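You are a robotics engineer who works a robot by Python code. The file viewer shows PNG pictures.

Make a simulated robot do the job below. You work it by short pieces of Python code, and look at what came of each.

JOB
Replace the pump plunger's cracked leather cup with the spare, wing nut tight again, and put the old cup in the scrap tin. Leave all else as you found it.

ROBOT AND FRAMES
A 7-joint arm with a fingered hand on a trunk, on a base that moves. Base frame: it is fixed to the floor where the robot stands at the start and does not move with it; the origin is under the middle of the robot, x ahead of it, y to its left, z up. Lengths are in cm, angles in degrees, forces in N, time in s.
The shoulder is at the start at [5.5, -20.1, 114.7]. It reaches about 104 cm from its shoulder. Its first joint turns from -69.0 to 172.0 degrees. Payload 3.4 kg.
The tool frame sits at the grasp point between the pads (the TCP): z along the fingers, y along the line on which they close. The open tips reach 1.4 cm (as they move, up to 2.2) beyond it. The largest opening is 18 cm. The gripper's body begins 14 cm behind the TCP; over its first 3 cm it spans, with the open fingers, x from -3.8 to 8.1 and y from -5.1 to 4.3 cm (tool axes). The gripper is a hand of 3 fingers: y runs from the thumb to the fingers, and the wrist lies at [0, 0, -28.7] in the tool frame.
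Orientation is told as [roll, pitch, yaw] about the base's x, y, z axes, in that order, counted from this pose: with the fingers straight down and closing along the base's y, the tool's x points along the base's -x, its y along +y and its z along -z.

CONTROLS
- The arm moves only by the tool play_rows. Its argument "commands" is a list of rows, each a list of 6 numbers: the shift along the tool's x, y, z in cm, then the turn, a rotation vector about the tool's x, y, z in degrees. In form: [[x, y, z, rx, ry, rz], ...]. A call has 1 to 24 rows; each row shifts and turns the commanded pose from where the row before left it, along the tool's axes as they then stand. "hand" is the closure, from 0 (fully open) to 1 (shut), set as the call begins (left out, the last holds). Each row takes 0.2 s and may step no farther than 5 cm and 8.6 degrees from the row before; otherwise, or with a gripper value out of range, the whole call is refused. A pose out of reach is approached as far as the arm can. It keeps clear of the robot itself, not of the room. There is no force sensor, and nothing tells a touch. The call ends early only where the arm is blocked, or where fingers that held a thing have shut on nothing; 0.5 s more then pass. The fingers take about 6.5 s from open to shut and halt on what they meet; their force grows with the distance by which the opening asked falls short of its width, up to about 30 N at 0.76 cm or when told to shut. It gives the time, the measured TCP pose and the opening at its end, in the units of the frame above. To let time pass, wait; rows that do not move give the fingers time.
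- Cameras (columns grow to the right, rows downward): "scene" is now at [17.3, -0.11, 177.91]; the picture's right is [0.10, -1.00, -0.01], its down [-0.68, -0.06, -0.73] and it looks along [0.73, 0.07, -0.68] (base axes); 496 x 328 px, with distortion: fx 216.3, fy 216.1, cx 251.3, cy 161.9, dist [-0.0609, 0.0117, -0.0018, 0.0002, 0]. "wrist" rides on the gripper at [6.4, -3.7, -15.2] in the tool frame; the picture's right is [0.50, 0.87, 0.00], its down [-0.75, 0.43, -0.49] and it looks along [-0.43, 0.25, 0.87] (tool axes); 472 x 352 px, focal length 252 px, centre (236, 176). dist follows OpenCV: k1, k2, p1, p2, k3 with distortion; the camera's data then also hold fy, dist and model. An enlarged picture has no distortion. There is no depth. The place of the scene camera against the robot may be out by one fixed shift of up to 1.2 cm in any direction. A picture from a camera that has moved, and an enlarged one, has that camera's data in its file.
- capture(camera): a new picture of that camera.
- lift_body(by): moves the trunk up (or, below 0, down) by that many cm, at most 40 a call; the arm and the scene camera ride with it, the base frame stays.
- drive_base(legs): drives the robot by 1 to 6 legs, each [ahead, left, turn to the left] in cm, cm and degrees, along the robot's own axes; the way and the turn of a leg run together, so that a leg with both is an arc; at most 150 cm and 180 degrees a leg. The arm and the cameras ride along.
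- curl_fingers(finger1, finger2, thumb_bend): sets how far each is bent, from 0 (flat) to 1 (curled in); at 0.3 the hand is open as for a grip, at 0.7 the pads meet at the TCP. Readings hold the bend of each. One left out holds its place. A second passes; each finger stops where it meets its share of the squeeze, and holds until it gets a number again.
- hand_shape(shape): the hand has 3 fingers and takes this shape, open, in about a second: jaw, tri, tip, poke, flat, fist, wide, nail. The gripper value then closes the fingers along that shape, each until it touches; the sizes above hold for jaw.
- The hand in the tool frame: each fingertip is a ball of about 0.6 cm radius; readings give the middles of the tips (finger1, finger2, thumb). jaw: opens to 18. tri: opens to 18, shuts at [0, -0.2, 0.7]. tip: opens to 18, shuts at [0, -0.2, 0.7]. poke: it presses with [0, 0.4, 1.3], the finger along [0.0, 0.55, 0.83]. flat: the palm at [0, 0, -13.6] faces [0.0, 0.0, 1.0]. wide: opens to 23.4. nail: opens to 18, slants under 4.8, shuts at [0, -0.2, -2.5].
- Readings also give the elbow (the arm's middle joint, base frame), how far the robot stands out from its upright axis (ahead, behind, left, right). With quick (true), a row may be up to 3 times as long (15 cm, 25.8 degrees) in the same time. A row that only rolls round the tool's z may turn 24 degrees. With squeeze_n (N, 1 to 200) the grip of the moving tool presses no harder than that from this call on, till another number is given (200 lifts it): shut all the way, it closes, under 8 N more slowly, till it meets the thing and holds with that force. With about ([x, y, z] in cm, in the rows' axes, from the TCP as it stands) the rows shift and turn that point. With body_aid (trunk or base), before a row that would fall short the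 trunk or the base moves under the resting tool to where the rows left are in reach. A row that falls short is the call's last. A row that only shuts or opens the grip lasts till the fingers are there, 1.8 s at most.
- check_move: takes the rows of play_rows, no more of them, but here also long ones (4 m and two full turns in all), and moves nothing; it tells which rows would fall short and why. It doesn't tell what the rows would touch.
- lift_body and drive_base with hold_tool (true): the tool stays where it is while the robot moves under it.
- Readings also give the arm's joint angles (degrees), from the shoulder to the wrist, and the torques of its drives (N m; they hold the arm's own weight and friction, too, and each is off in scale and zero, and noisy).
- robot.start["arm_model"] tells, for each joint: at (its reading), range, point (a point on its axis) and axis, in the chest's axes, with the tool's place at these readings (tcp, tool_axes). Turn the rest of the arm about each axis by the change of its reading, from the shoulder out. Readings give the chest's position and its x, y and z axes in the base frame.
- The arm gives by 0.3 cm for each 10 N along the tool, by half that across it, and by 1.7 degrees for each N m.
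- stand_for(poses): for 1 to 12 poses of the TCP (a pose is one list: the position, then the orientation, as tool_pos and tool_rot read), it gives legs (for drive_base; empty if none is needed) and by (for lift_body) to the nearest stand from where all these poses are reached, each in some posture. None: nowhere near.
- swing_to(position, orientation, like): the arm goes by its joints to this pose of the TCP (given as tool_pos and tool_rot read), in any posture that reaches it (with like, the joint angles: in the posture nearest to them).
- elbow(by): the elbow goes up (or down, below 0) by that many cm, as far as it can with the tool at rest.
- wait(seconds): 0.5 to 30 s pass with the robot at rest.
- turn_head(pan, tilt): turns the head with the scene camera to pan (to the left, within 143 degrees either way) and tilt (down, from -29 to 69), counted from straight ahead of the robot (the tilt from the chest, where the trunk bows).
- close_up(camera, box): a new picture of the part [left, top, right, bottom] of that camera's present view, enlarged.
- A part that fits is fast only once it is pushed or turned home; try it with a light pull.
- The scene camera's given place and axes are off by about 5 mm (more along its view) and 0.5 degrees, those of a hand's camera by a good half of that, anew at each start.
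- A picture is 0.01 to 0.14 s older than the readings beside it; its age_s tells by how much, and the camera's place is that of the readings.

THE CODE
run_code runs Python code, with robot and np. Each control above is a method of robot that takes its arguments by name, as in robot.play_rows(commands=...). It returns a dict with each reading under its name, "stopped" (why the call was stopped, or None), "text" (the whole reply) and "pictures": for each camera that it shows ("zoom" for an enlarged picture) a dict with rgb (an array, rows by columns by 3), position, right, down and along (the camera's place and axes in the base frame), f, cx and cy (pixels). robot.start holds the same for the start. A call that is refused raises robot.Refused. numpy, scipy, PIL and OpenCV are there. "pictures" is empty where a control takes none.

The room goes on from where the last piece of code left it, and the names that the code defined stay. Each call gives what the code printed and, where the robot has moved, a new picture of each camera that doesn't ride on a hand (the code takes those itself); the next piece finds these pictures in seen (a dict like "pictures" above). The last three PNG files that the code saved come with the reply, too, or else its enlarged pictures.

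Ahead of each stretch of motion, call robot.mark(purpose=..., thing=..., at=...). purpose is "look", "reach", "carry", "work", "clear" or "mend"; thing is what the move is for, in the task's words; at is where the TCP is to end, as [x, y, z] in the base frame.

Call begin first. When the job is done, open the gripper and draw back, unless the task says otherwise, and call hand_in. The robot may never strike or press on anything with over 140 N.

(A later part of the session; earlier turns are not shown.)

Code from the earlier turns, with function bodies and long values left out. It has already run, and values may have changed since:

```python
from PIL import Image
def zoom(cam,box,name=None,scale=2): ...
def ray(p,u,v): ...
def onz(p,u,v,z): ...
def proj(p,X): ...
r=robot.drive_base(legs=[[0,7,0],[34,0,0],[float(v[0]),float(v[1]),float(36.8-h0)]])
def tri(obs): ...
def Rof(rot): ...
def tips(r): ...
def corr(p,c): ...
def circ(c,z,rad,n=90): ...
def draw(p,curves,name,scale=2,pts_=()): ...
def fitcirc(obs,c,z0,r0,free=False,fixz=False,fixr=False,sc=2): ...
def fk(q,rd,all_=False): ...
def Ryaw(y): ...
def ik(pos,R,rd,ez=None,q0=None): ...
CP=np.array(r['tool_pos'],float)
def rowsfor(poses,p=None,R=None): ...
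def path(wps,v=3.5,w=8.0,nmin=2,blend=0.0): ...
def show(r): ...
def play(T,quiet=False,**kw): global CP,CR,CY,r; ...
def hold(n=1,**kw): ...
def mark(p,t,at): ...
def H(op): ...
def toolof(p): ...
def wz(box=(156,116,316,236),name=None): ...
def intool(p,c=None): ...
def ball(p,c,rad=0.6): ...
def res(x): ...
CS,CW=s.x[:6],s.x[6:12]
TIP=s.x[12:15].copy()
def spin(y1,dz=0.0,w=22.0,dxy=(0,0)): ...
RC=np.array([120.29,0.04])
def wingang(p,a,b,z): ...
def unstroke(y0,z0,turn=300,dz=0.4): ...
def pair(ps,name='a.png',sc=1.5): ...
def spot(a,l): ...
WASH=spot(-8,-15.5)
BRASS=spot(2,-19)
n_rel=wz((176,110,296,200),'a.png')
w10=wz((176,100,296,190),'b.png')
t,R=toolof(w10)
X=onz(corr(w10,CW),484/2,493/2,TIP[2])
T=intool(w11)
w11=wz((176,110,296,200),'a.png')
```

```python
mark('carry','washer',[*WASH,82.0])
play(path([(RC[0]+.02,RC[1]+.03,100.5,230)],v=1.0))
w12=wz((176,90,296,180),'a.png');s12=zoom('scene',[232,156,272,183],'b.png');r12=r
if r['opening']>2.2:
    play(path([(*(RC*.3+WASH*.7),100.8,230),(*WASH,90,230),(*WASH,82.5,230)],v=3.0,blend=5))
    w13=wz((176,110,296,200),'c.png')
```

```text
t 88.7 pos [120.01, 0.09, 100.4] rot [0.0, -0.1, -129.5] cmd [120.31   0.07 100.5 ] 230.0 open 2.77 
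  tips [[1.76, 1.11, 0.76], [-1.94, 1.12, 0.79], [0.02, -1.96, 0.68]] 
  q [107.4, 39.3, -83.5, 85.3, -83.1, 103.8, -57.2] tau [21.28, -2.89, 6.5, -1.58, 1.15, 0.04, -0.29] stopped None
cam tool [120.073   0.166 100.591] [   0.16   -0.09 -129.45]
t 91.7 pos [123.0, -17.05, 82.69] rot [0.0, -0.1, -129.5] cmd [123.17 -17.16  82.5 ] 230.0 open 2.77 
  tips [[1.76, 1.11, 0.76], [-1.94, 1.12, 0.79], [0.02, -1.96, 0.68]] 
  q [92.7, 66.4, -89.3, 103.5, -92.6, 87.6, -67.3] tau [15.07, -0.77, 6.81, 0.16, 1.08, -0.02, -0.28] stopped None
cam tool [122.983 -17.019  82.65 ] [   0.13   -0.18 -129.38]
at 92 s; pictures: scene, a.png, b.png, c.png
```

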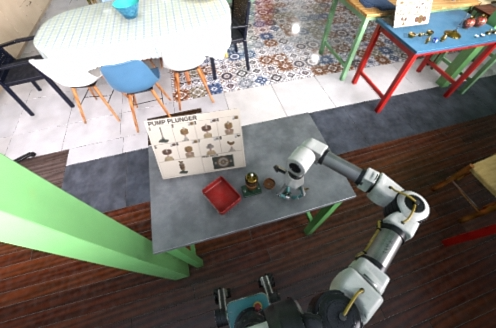

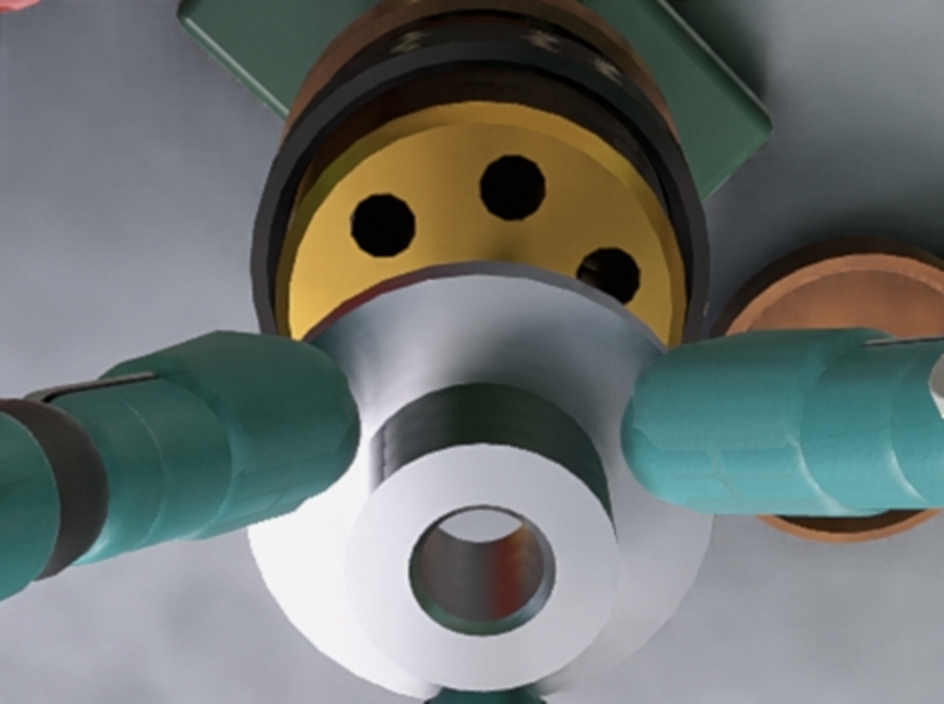

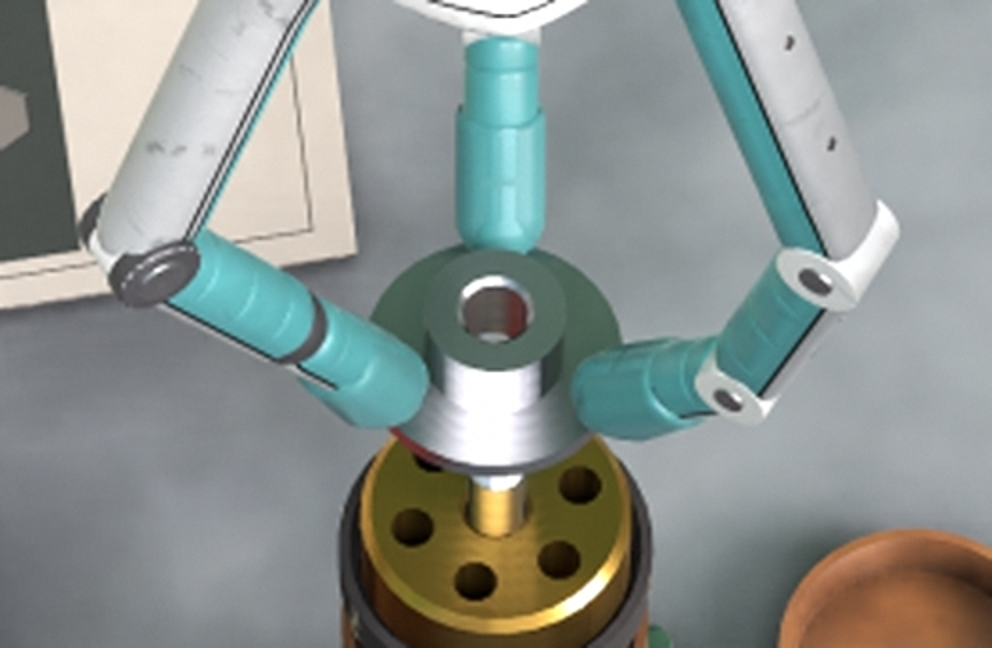

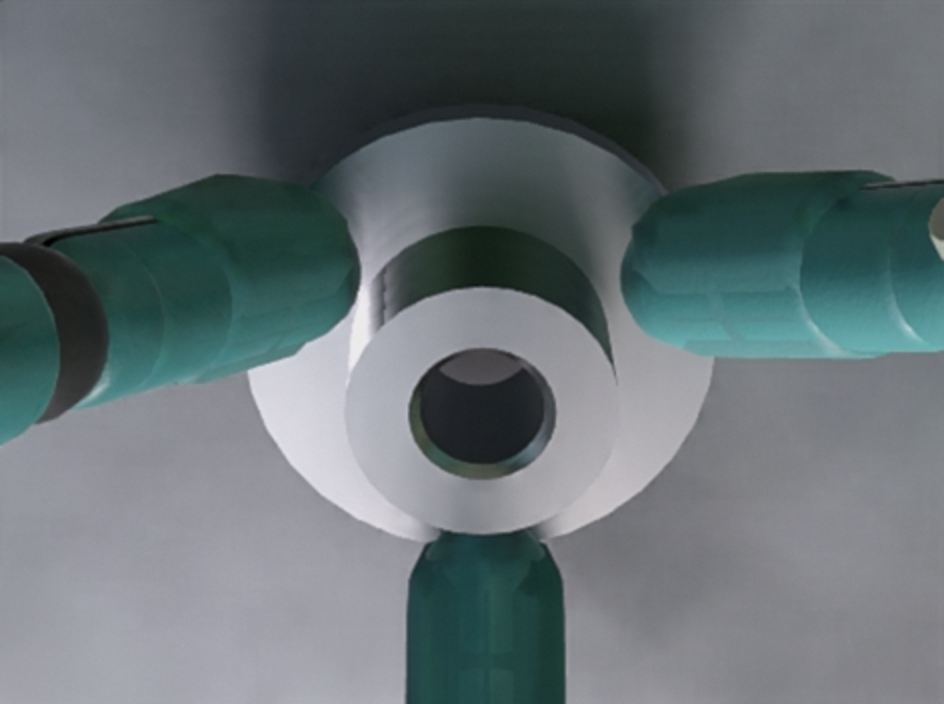

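```python
mark('carry','washer',[*WASH,82.0])
play(path([(*WASH,81.85,230)],v=0.4))
w14=wz((176,110,296,200))
mark('clear','washer',[*WASH,88])
hold(2,hand=H(7.0),quiet=True)
w15=wz((176,110,296,200));pair([w14,w15],'a.png');print(r['opening'])
mark('reach','brass spacer',[*RC,93.85])
play(path([(*WASH,92,230),(*(RC*.4+WASH*.6),101.0,230),(*RC,101.0,230),(*RC,95.2,230)],v=3.2,blend=4.5))
w16=wz((156,95,316,215),'b.png')
s16=zoom('scene',[232,164,272,191],'c.png')
```

```text
t 92.8 pos [123.06, -17.1, 81.91] rot [0.1, -0.1, -129.5] cmd [123.17 -17.16  81.85] 230.0 open 2.77 
  tips [[1.76, 1.11, 0.76], [-1.94, 1.12, 0.79], [0.02, -1.96, 0.68]] 
  q [92.0, 66.4, -89.5, 103.5, -93.1, 86.9, -67.3] tau [15.08, -0.83, 6.41, 0.24, 1.02, -0.08, -0.3] stopped None
cam tool [123.011 -17.219  82.07 ] [   0.11   -0.2  -129.4 ]
cam tool [123.    -17.196  82.078] [   0.1    -0.19 -129.4 ]
7.04
t 97.1 pos [120.08, -0.03, 95.43] rot [0.1, -0.2, -129.5] cmd [120.29   0.04  95.2 ] 230.0 open 7.05 
  tips [[3.58, 2.1, 0.74], [-3.57, 2.0, 0.7], [-0.03, -4.15, 0.64]] 
  q [103.6, 40.6, -85.5, 87.9, -85.4, 99.3, -56.6] tau [19.97, -1.82, 6.51, -0.42, 0.9, -0.08, -0.28] stopped None
cam tool [119.979  -0.071  95.434] [   0.06   -0.25 -129.43]
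at 97 s; pictures: scene, a.png, b.png, c.png
```

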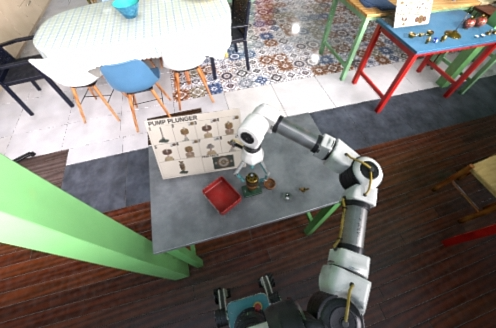

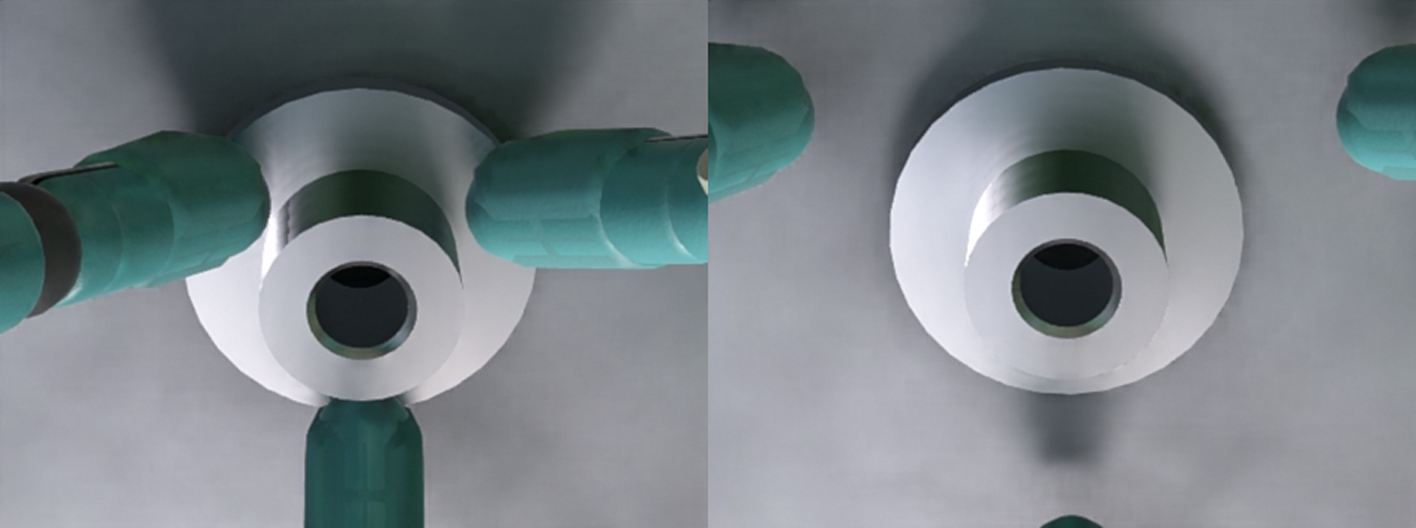

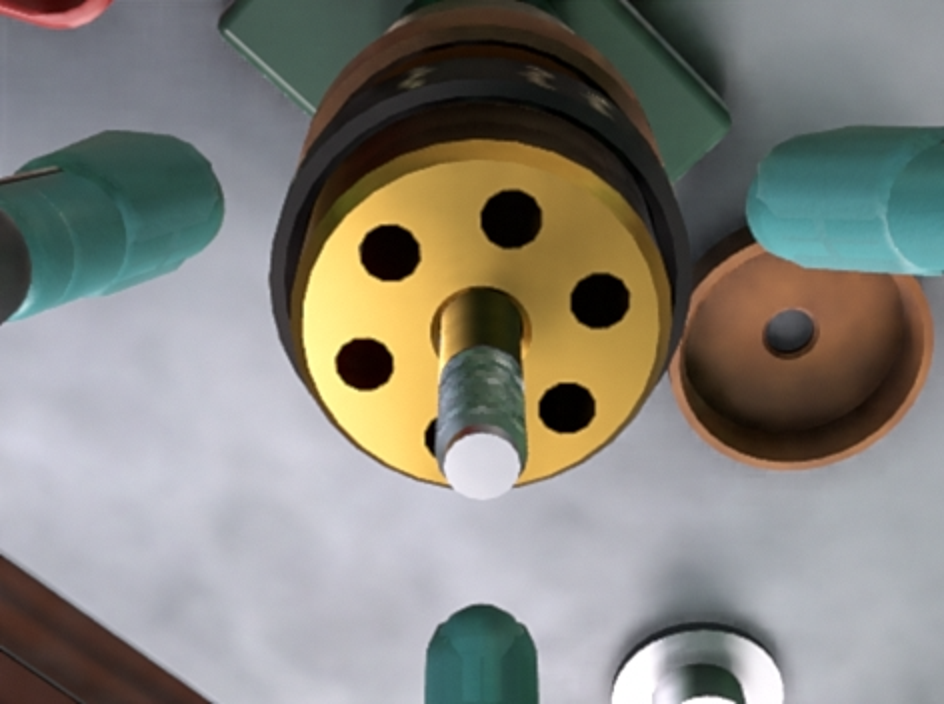

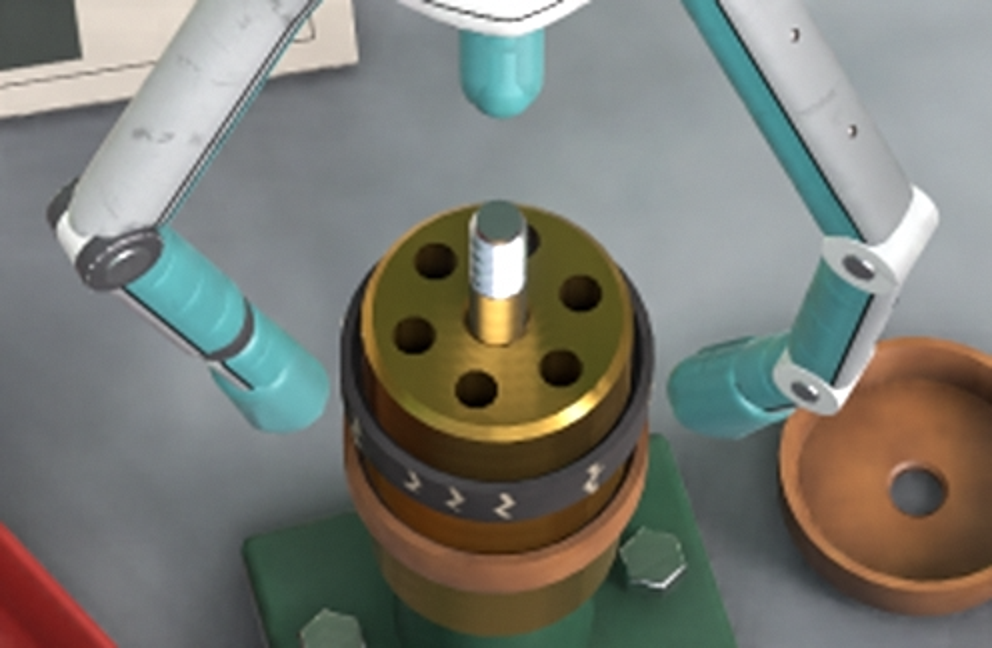

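```python
T=intool(w16);t,R=toolof(w16)
X=onz(corr(w16,CW),482/2,466/2,TIP[2]);ct=(R.T@(X-t));print(X,X-t,ct)
print('tip',fitcirc([(T,[(444,466),(521,466),(482,432),(482,499)])],ct[:2],-1.6,.378,free=True,fixr=True))
for n,uv,z0,r0 in [('brass top',[(482,160),(303,320),(659,320),(355,208),(608,208),(380,452),(585,452)],1.8,2.2),('brass outer',[(482,139),(335,200),(630,200),(290,315),(672,315)],2,2.4),('cup rim',[(482,80),(271,280),(692,280),(330,140),(632,140)],3,2.8),('hole',[(482,286),(431,332),(532,332),(447,298),(517,298)],1.8,.6)]:
    print(n,fitcirc([(T,uv)],ct[:2],z0,r0))
T=intool(w15);print('washer on table',fitcirc([(T,[(1066-708,68),(889-708,232),(1244-708,232),(1066-708,394)])],np.zeros(2),1.5,2.2,free=True,fixr=True,sc=1.5))
```

```text
[119.9552973   -0.14333363  97.06684279] [-0.0240029  -0.07198601  1.6324749 ] [-0.07801077  0.02906169 -1.63192046]
tip {'z': -2.49, 'r': 0.378, 'c': array([ 0.333, -0.21 ]), 'err': 0.0}
brass top {'z': 1.87, 'r': 2.212, 'c': array([-0.078,  0.029]), 'err': 1.2}
brass outer {'z': 2.03, 'r': 2.418, 'c': array([-0.078,  0.029]), 'err': 1.2}
cup rim {'z': 3.18, 'r': 2.8, 'c': array([-0.078,  0.029]), 'err': 0.8}
hole {'z': 1.8, 'r': 0.634, 'c': array([-0.078,  0.029]), 'err': 0.7}
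washer on table {'z': 1.71, 'r': 2.2, 'c': array([-0.018, -0.062]), 'err': 0.2}
at 97 s; pictures: none, as the robot has not moved
```

```python
mark('reach','brass spacer',[*RC,93.7])
play(path([(*RC,93.48,230)],v=0.9),hand=H(6.2),quiet=True)
hold(1,hand=1.0,squeeze_n=16)
w17=wz((156,95,316,215),'a.png')
mark('carry','brass spacer',[*BRASS,82.6])
play(path([(*RC,95.3,230)],v=0.8))
w18=wz((156,95,316,215),'b.png')
s18=zoom('scene',[232,164,272,191],'c.png')
```

```text
t 99.8 pos [120.04, 0.02, 93.63] rot [0.2, -0.1, -129.5] cmd [120.29   0.04  93.48] 230.0 open 4.34 
  tips [[2.55, 1.45, 0.7], [-2.49, 1.37, 0.88], [-0.01, -2.71, 0.74]] 
  q [102.1, 40.9, -86.0, 88.6, -86.5, 97.8, -56.4] tau [20.03, -1.72, 5.91, -0.65, 0.65, -0.05, -0.29] stopped None
cam tool [120.051   0.007  93.758] [   0.25   -0.1  -129.45]
t 101.2 pos [120.05, -0.01, 95.31] rot [0.0, -0.2, -129.5] cmd [120.29   0.04  95.3 ] 230.0 open 4.23 
  tips [[2.38, 1.41, 0.75], [-2.41, 1.4, 0.76], [-0.01, -2.72, 0.59]] 
  q [103.4, 40.6, -85.2, 88.0, -85.6, 99.3, -56.6] tau [23.26, -2.07, 8.39, -1.86, 0.86, -0.07, -0.3] stopped None
cam tool [120.037  -0.093  95.378] [   0.06   -0.21 -129.5 ]
at 101 s; pictures: scene, a.png, b.png, c.png
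```

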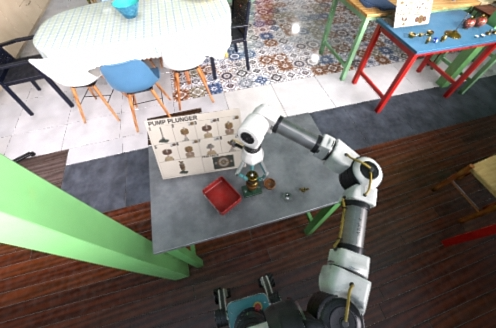

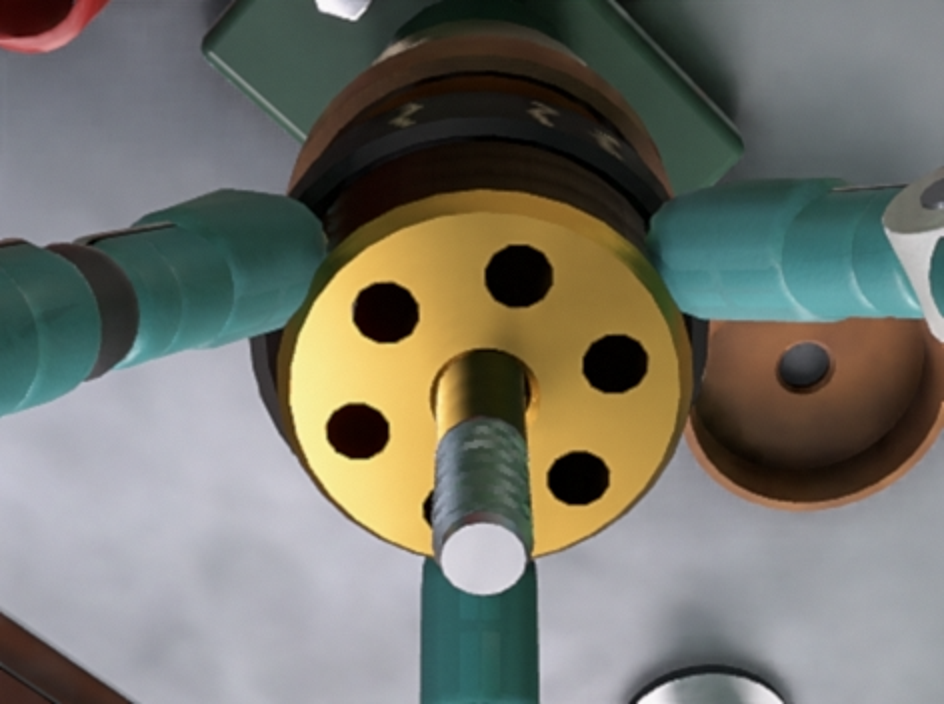

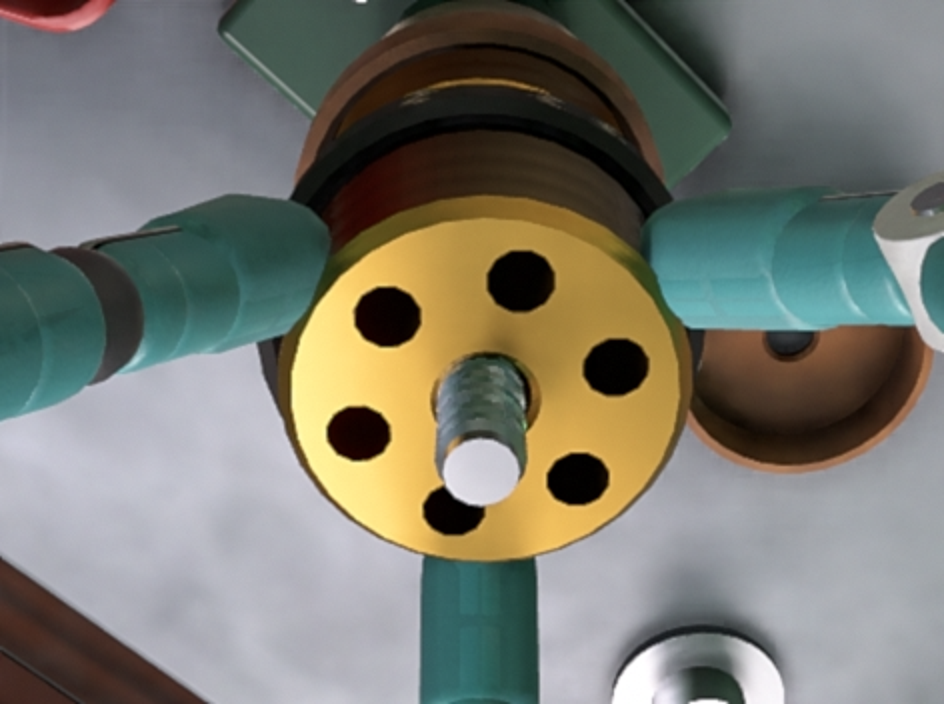

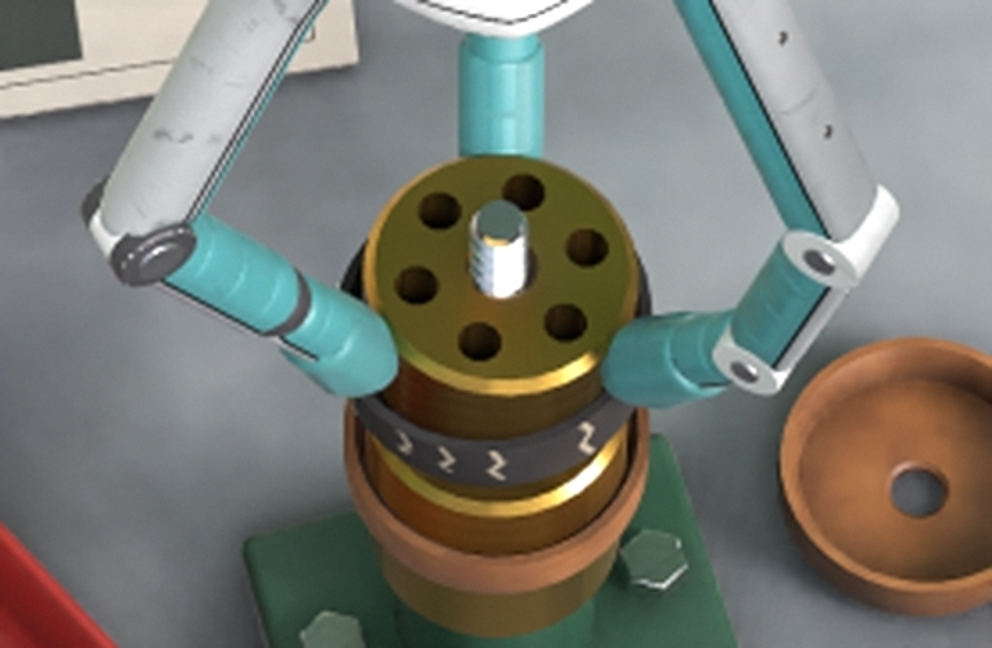

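```python
w19=wz((186,100,286,175),'a.png')
im=w19['rgb'].astype(float)/255;Image.fromarray((im**0.5*255).astype(np.uint8)).resize((1416,1056),Image.BICUBIC).save('a.png')
s19=zoom('scene',[234,166,270,190]);im=s19['rgb'].astype(float)[40:300,100:400]/255;Image.fromarray((im**0.6*255).astype(np.uint8)).resize((1200,1040),Image.BICUBIC).save('b.png')
```

```text
cam tool [120.037  -0.093  95.378] [   0.06   -0.21 -129.5 ]
at 101 s; pictures: a.png, b.png
```

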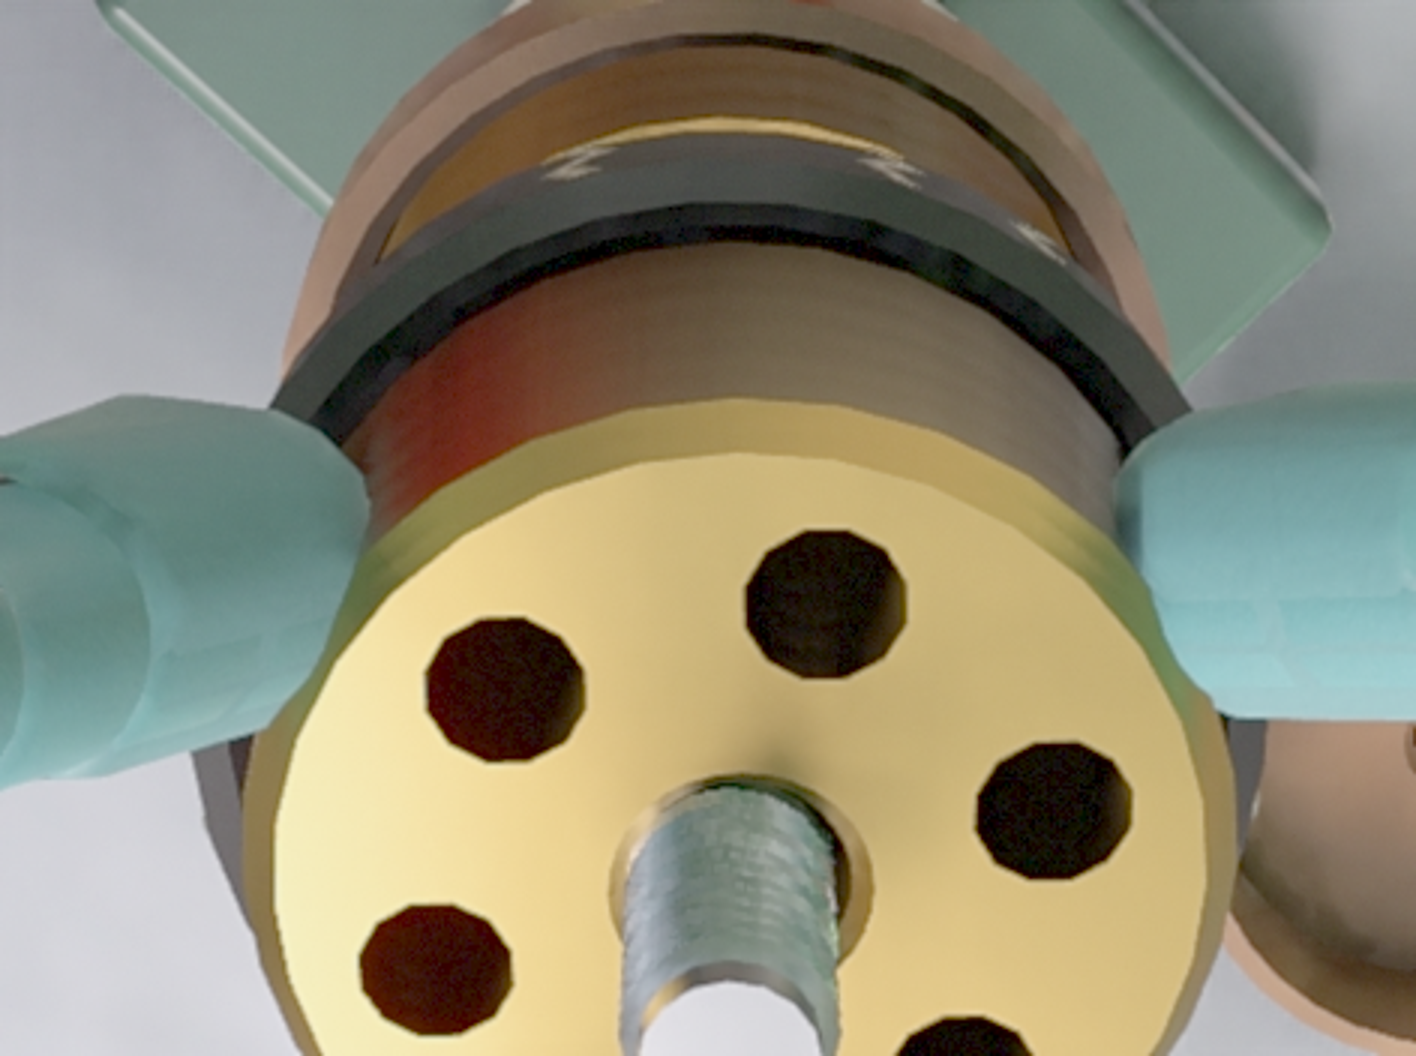

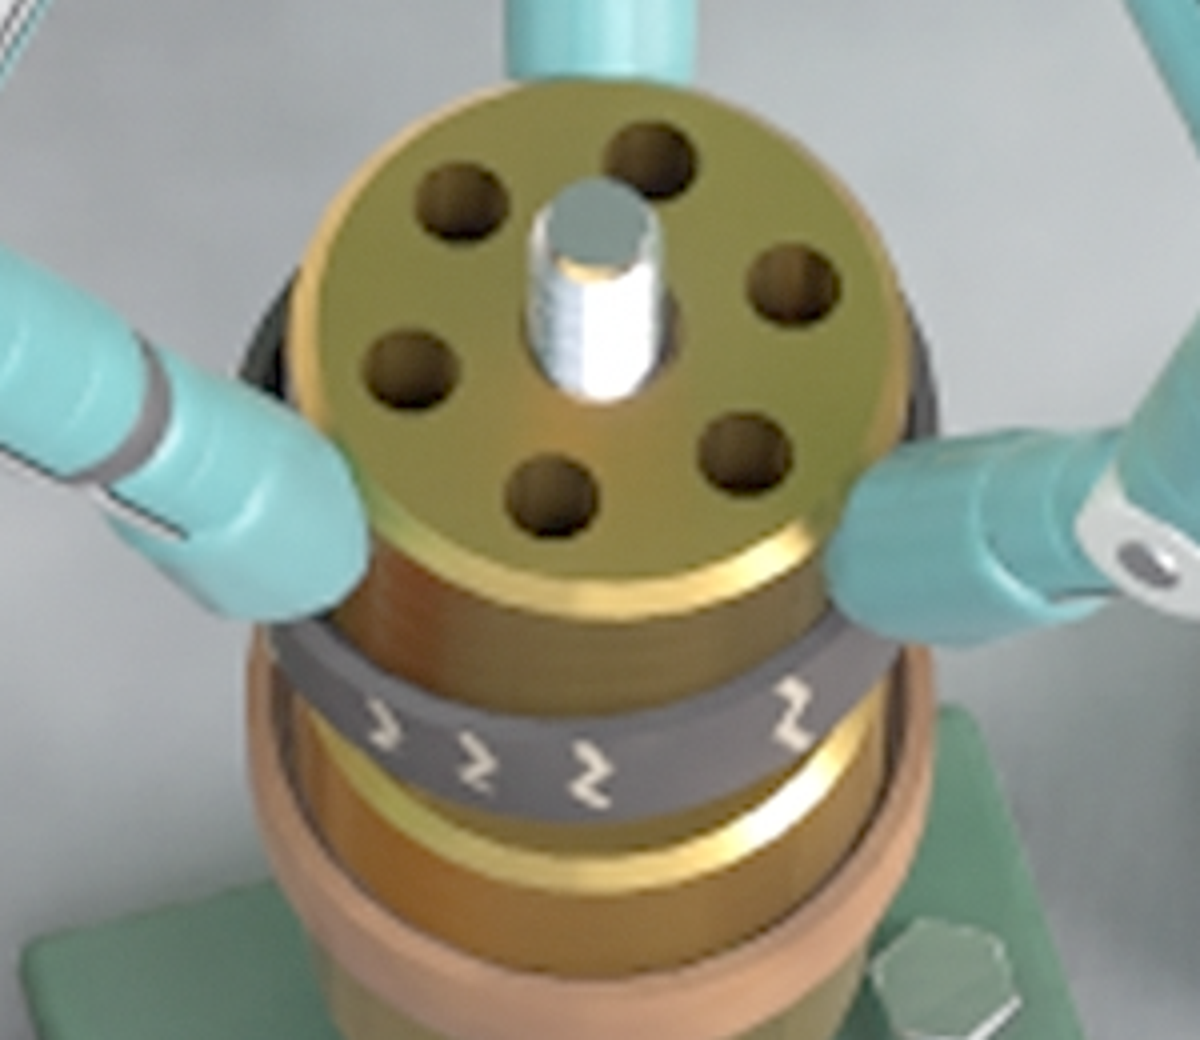

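```python
mark('carry','brass spacer',[*BRASS,82.6])
play([(RC[0]+.07,RC[1]+.17,95.3,230),(RC[0]+.07,RC[1]+.17,95.4,230),(RC[0]+.07,RC[1]+.17,95.7,230)])
w19=wz((156,95,316,215),'b.png')
s19=zoom('scene',[232,164,272,191],'c.png')
```

```text
t 102.4 pos [120.04, 0.06, 95.59] rot [0.1, -0.4, -129.5] cmd [120.36   0.21  95.7 ] 230.0 open 4.23 
  tips [[2.38, 1.41, 0.75], [-2.49, 1.36, 0.77], [-0.01, -2.72, 0.59]] 
  q [103.6, 40.3, -85.2, 87.5, -85.4, 99.8, -56.7] tau [24.89, -1.76, 9.47, -2.37, 0.49, -0.7, -0.33] stopped None
cam tool [120.132   0.07   95.664] [   0.11   -0.4  -129.46]
at 102 s; pictures: scene, b.png, c.png
```

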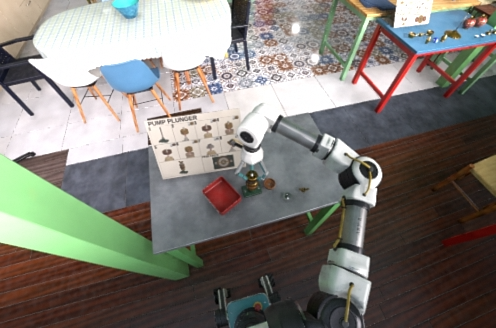

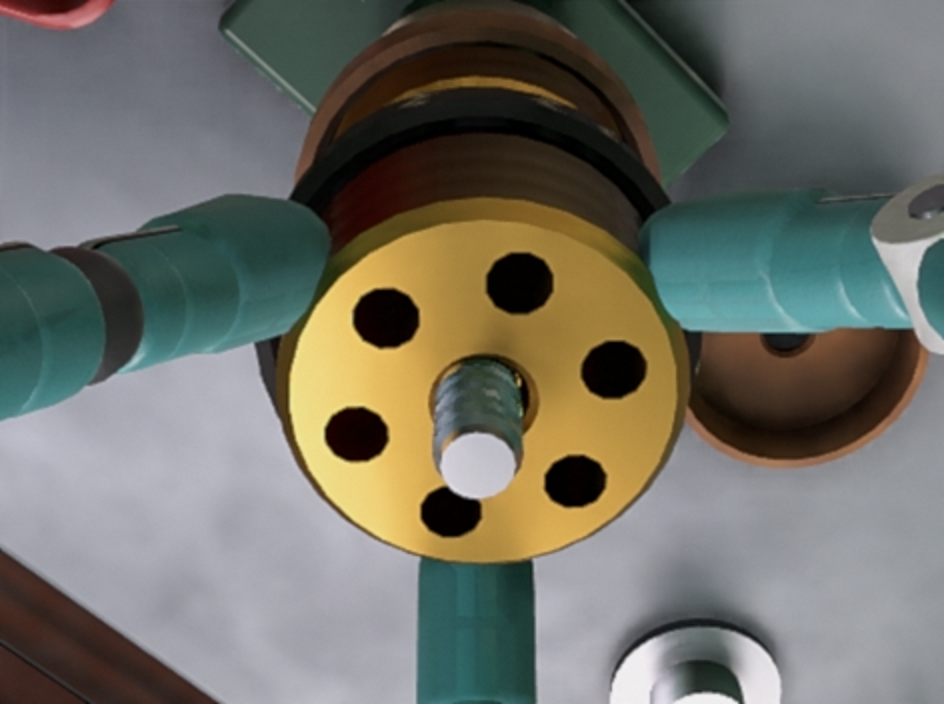

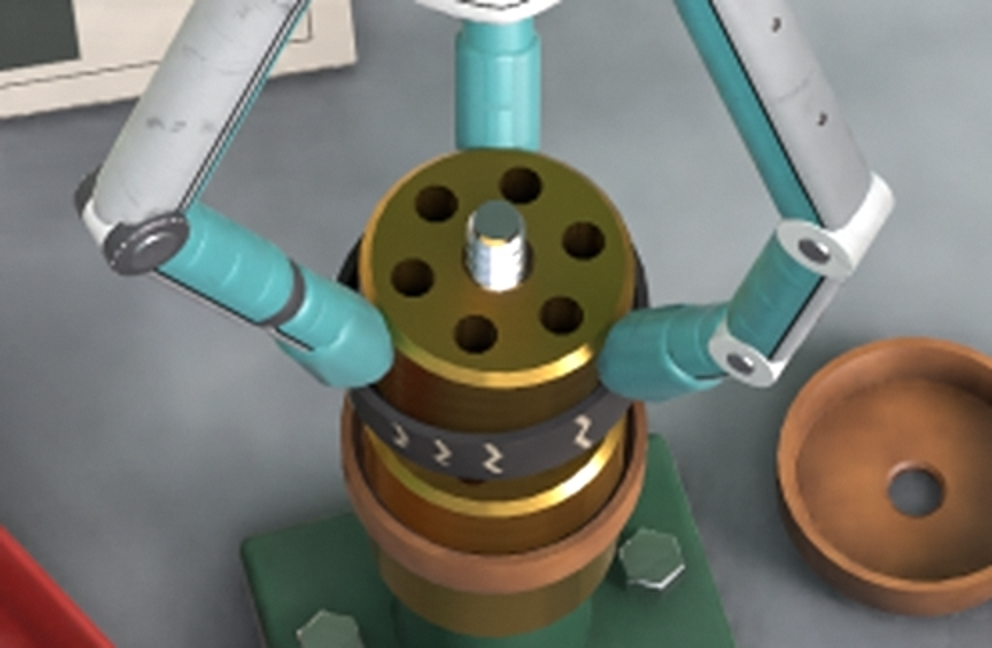

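```python
mark('mend','brass spacer',[*RC,93.9])
play(path([(RC[0]-.03,RC[1]+.03,93.55,230)],v=0.7))
w20=wz((156,95,316,215))
hold(1,hand=H(5.8))
w21=wz((156,95,316,215));pair([w20,w21],'a.png')
s21=zoom('scene',[232,164,272,191],'c.png')
```

```text
t 103.8 pos [119.97, 0.02, 93.72] rot [0.2, -0.2, -129.5] cmd [120.26   0.07  93.55] 230.0 open 4.24 
  tips [[2.38, 1.41, 0.75], [-2.37, 1.39, 0.79], [0.0, -2.57, 0.63]] 
  q [102.1, 40.7, -85.6, 88.5, -86.6, 98.2, -56.3] tau [20.44, -2.01, 6.77, -0.39, 0.99, -0.46, -0.27] stopped None
cam tool [119.86    0.004  93.844] [   0.17   -0.2  -129.66]
t 105.3 pos [120.03, 0.17, 93.58] rot [0.1, -0.1, -129.5] cmd [120.26   0.07  93.55] 230.0 open 5.68 
  tips [[3.04, 1.82, 0.7], [-3.1, 1.87, 0.7], [0.0, -3.5, 0.76]] 
  q [101.9, 40.8, -85.6, 88.6, -86.6, 97.9, -56.3] tau [20.47, -1.55, 6.43, -0.35, 1.03, 0.0, -0.31] stopped None
cam tool [119.976   0.095  93.57 ] [   0.06   -0.23 -129.55]
at 105 s; pictures: scene, a.png, c.png
```

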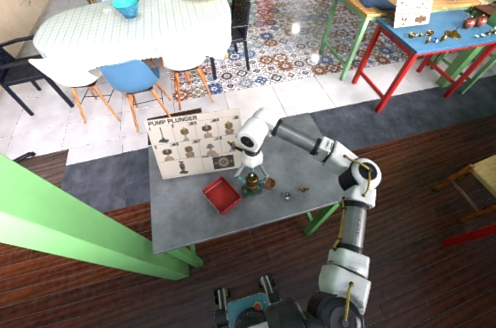

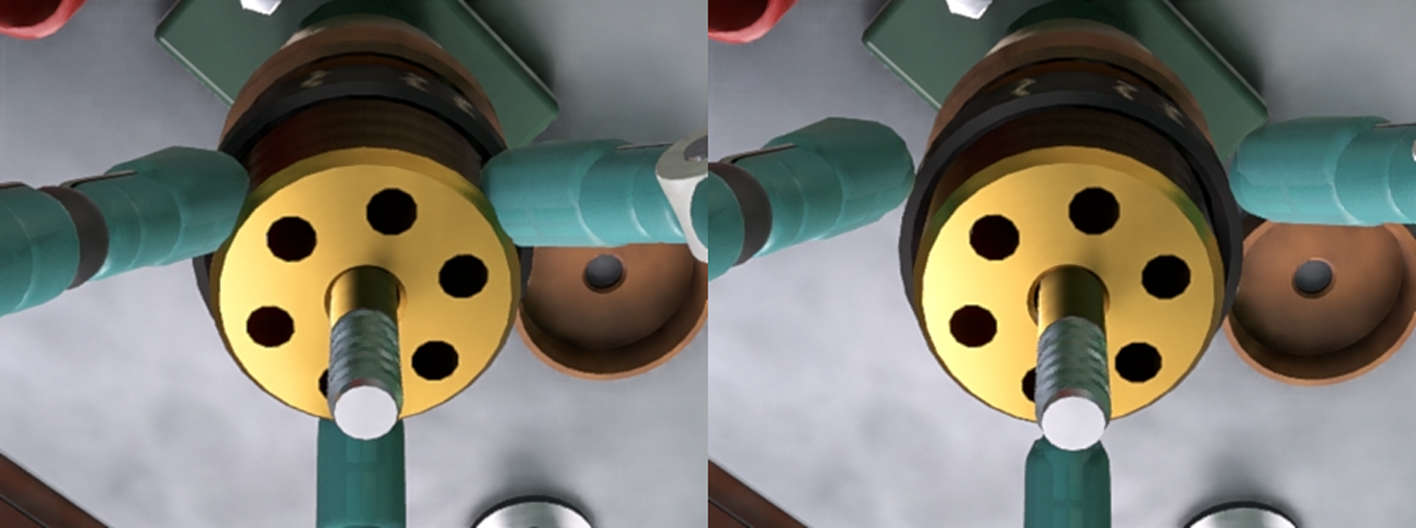

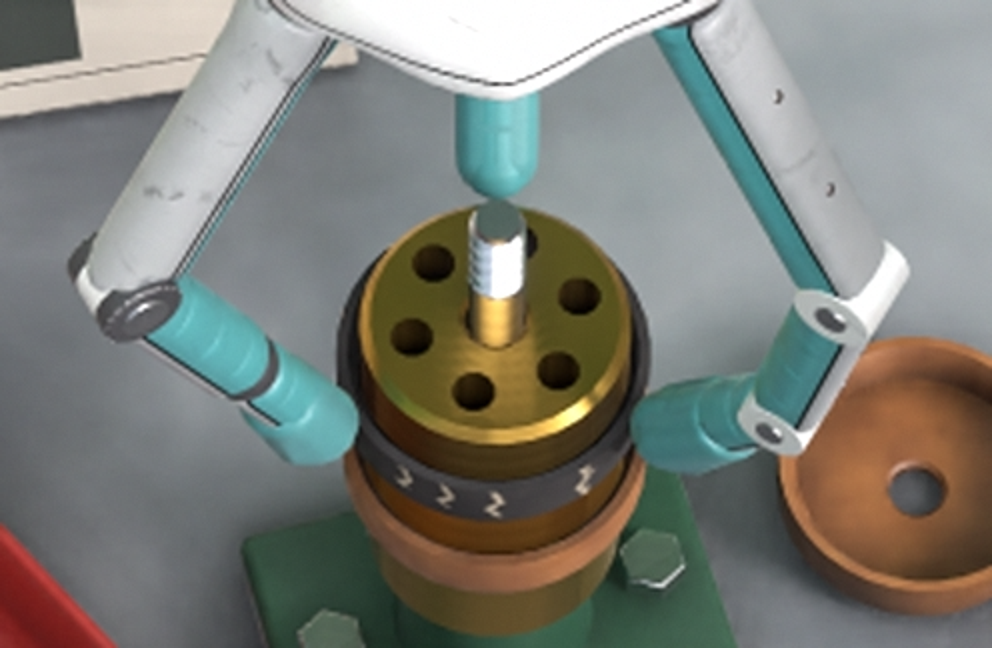

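```python
mark('mend','brass spacer',[*RC,93.9])
play([(RC[0],RC[1]+.02,93.85,230)]*2,quiet=True)
hold(1,hand=1.0,squeeze_n=13)
w22=wz((156,95,316,215))
mark('carry','brass spacer',[*BRASS,82.8])
play(path([(RC[0],RC[1]+.02,95.6,230)],v=0.6))
w23=wz((156,95,316,215));pair([w22,w23],'a.png')
s23=zoom('scene',[232,164,272,191],'c.png')
```

```text
t 107.1 pos [120.01, 0.15, 93.79] rot [0.2, -0.1, -129.5] cmd [120.29   0.06  93.85] 230.0 open 4.2 
  tips [[2.26, 1.33, 0.72], [-2.5, 1.49, 0.66], [0.01, -2.53, 0.65]] 
  q [102.0, 40.8, -85.5, 88.4, -86.5, 98.2, -56.4] tau [20.64, -1.16, 6.38, -0.62, 0.69, 0.19, -0.28] stopped None
cam tool [120.13    0.06   93.962] [   0.03   -0.17 -129.47]
t 108.6 pos [120.04, 0.06, 95.49] rot [0.1, -0.1, -129.5] cmd [120.29   0.06  95.6 ] 230.0 open 4.19 
  tips [[2.27, 1.35, 0.67], [-2.5, 1.49, 0.66], [0.01, -2.53, 0.65]] 
  q [103.3, 40.4, -84.8, 87.8, -85.7, 99.7, -56.6] tau [22.2, -2.34, 7.43, -1.31, 1.21, 0.07, -0.32] stopped None
cam tool [120.082   0.115  95.671] [   0.03   -0.16 -129.49]
at 109 s; pictures: scene, a.png, c.png
```

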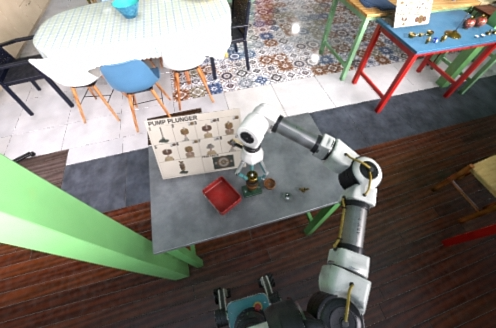

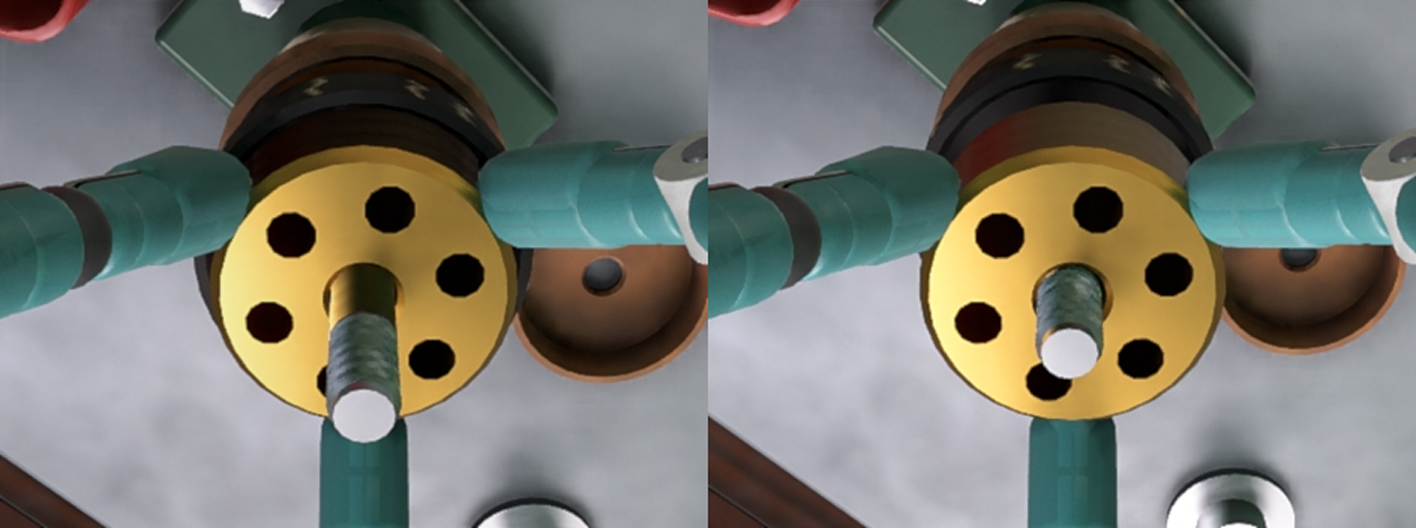

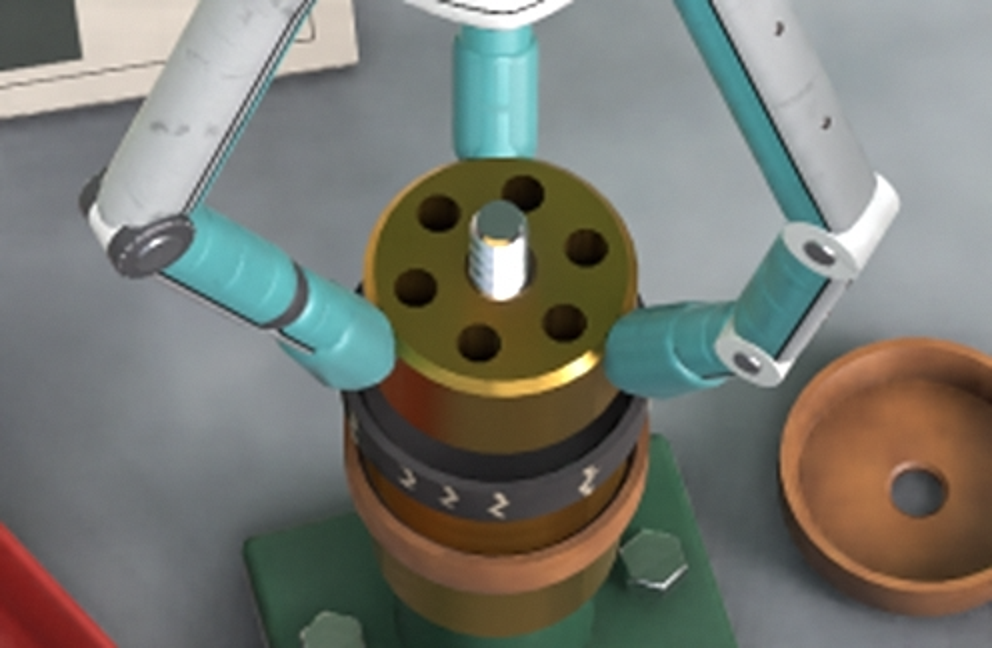

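```python
mark('carry','brass spacer',[*BRASS,82.8])
play(path([(RC[0],RC[1]+.02,101.0,230)],v=1.0))
w24=wz((156,85,316,205),'a.png');s24=zoom('scene',[232,156,272,183],'b.png');r24=r
if r['opening']>3.8:
    play(path([(*(RC*.3+BRASS*.7),101.2,230),(*BRASS,91,230),(*BRASS,83.3,230)],v=2.4,blend=5),quiet=True)
    w25=wz((156,95,316,215))
    play(path([(*BRASS,82.7,230)],v=0.4))
    w26=wz((156,95,316,215));pair([w25,w26],'c.png')
```

```text
t 110.3 pos [120.16, -0.01, 100.9] rot [0.1, -0.1, -129.5] cmd [120.29   0.06 101.  ] 230.0 open 4.14 
  tips [[2.3, 1.4, 0.72], [-2.5, 1.49, 0.66], [0.01, -2.53, 0.65]] 
  q [108.2, 39.3, -84.2, 84.9, -82.5, 103.7, -57.5] tau [22.22, -2.89, 7.06, -1.68, 1.36, 0.04, -0.34] stopped None
cam tool [120.215   0.049 100.949] [   0.02   -0.06 -129.57]
cam tool [133.    -13.829  83.473] [   0.13   -0.14 -129.53]
t 114.9 pos [132.97, -13.96, 82.81] rot [0.1, -0.1, -129.5] cmd [133.27 -13.98  82.7 ] 230.0 open 4.14 
  tips [[2.27, 1.31, 0.68], [-2.5, 1.49, 0.66], [0.01, -2.53, 0.65]] 
  q [93.4, 57.6, -88.6, 81.7, -92.0, 88.2, -80.4] tau [19.31, -0.36, 7.34, 0.54, 1.21, -0.05, -0.31] stopped None
cam tool [133.002 -13.913  82.965] [  -0.01   -0.13 -129.46]
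at 115 s; pictures: scene, a.png, b.png, c.png
```

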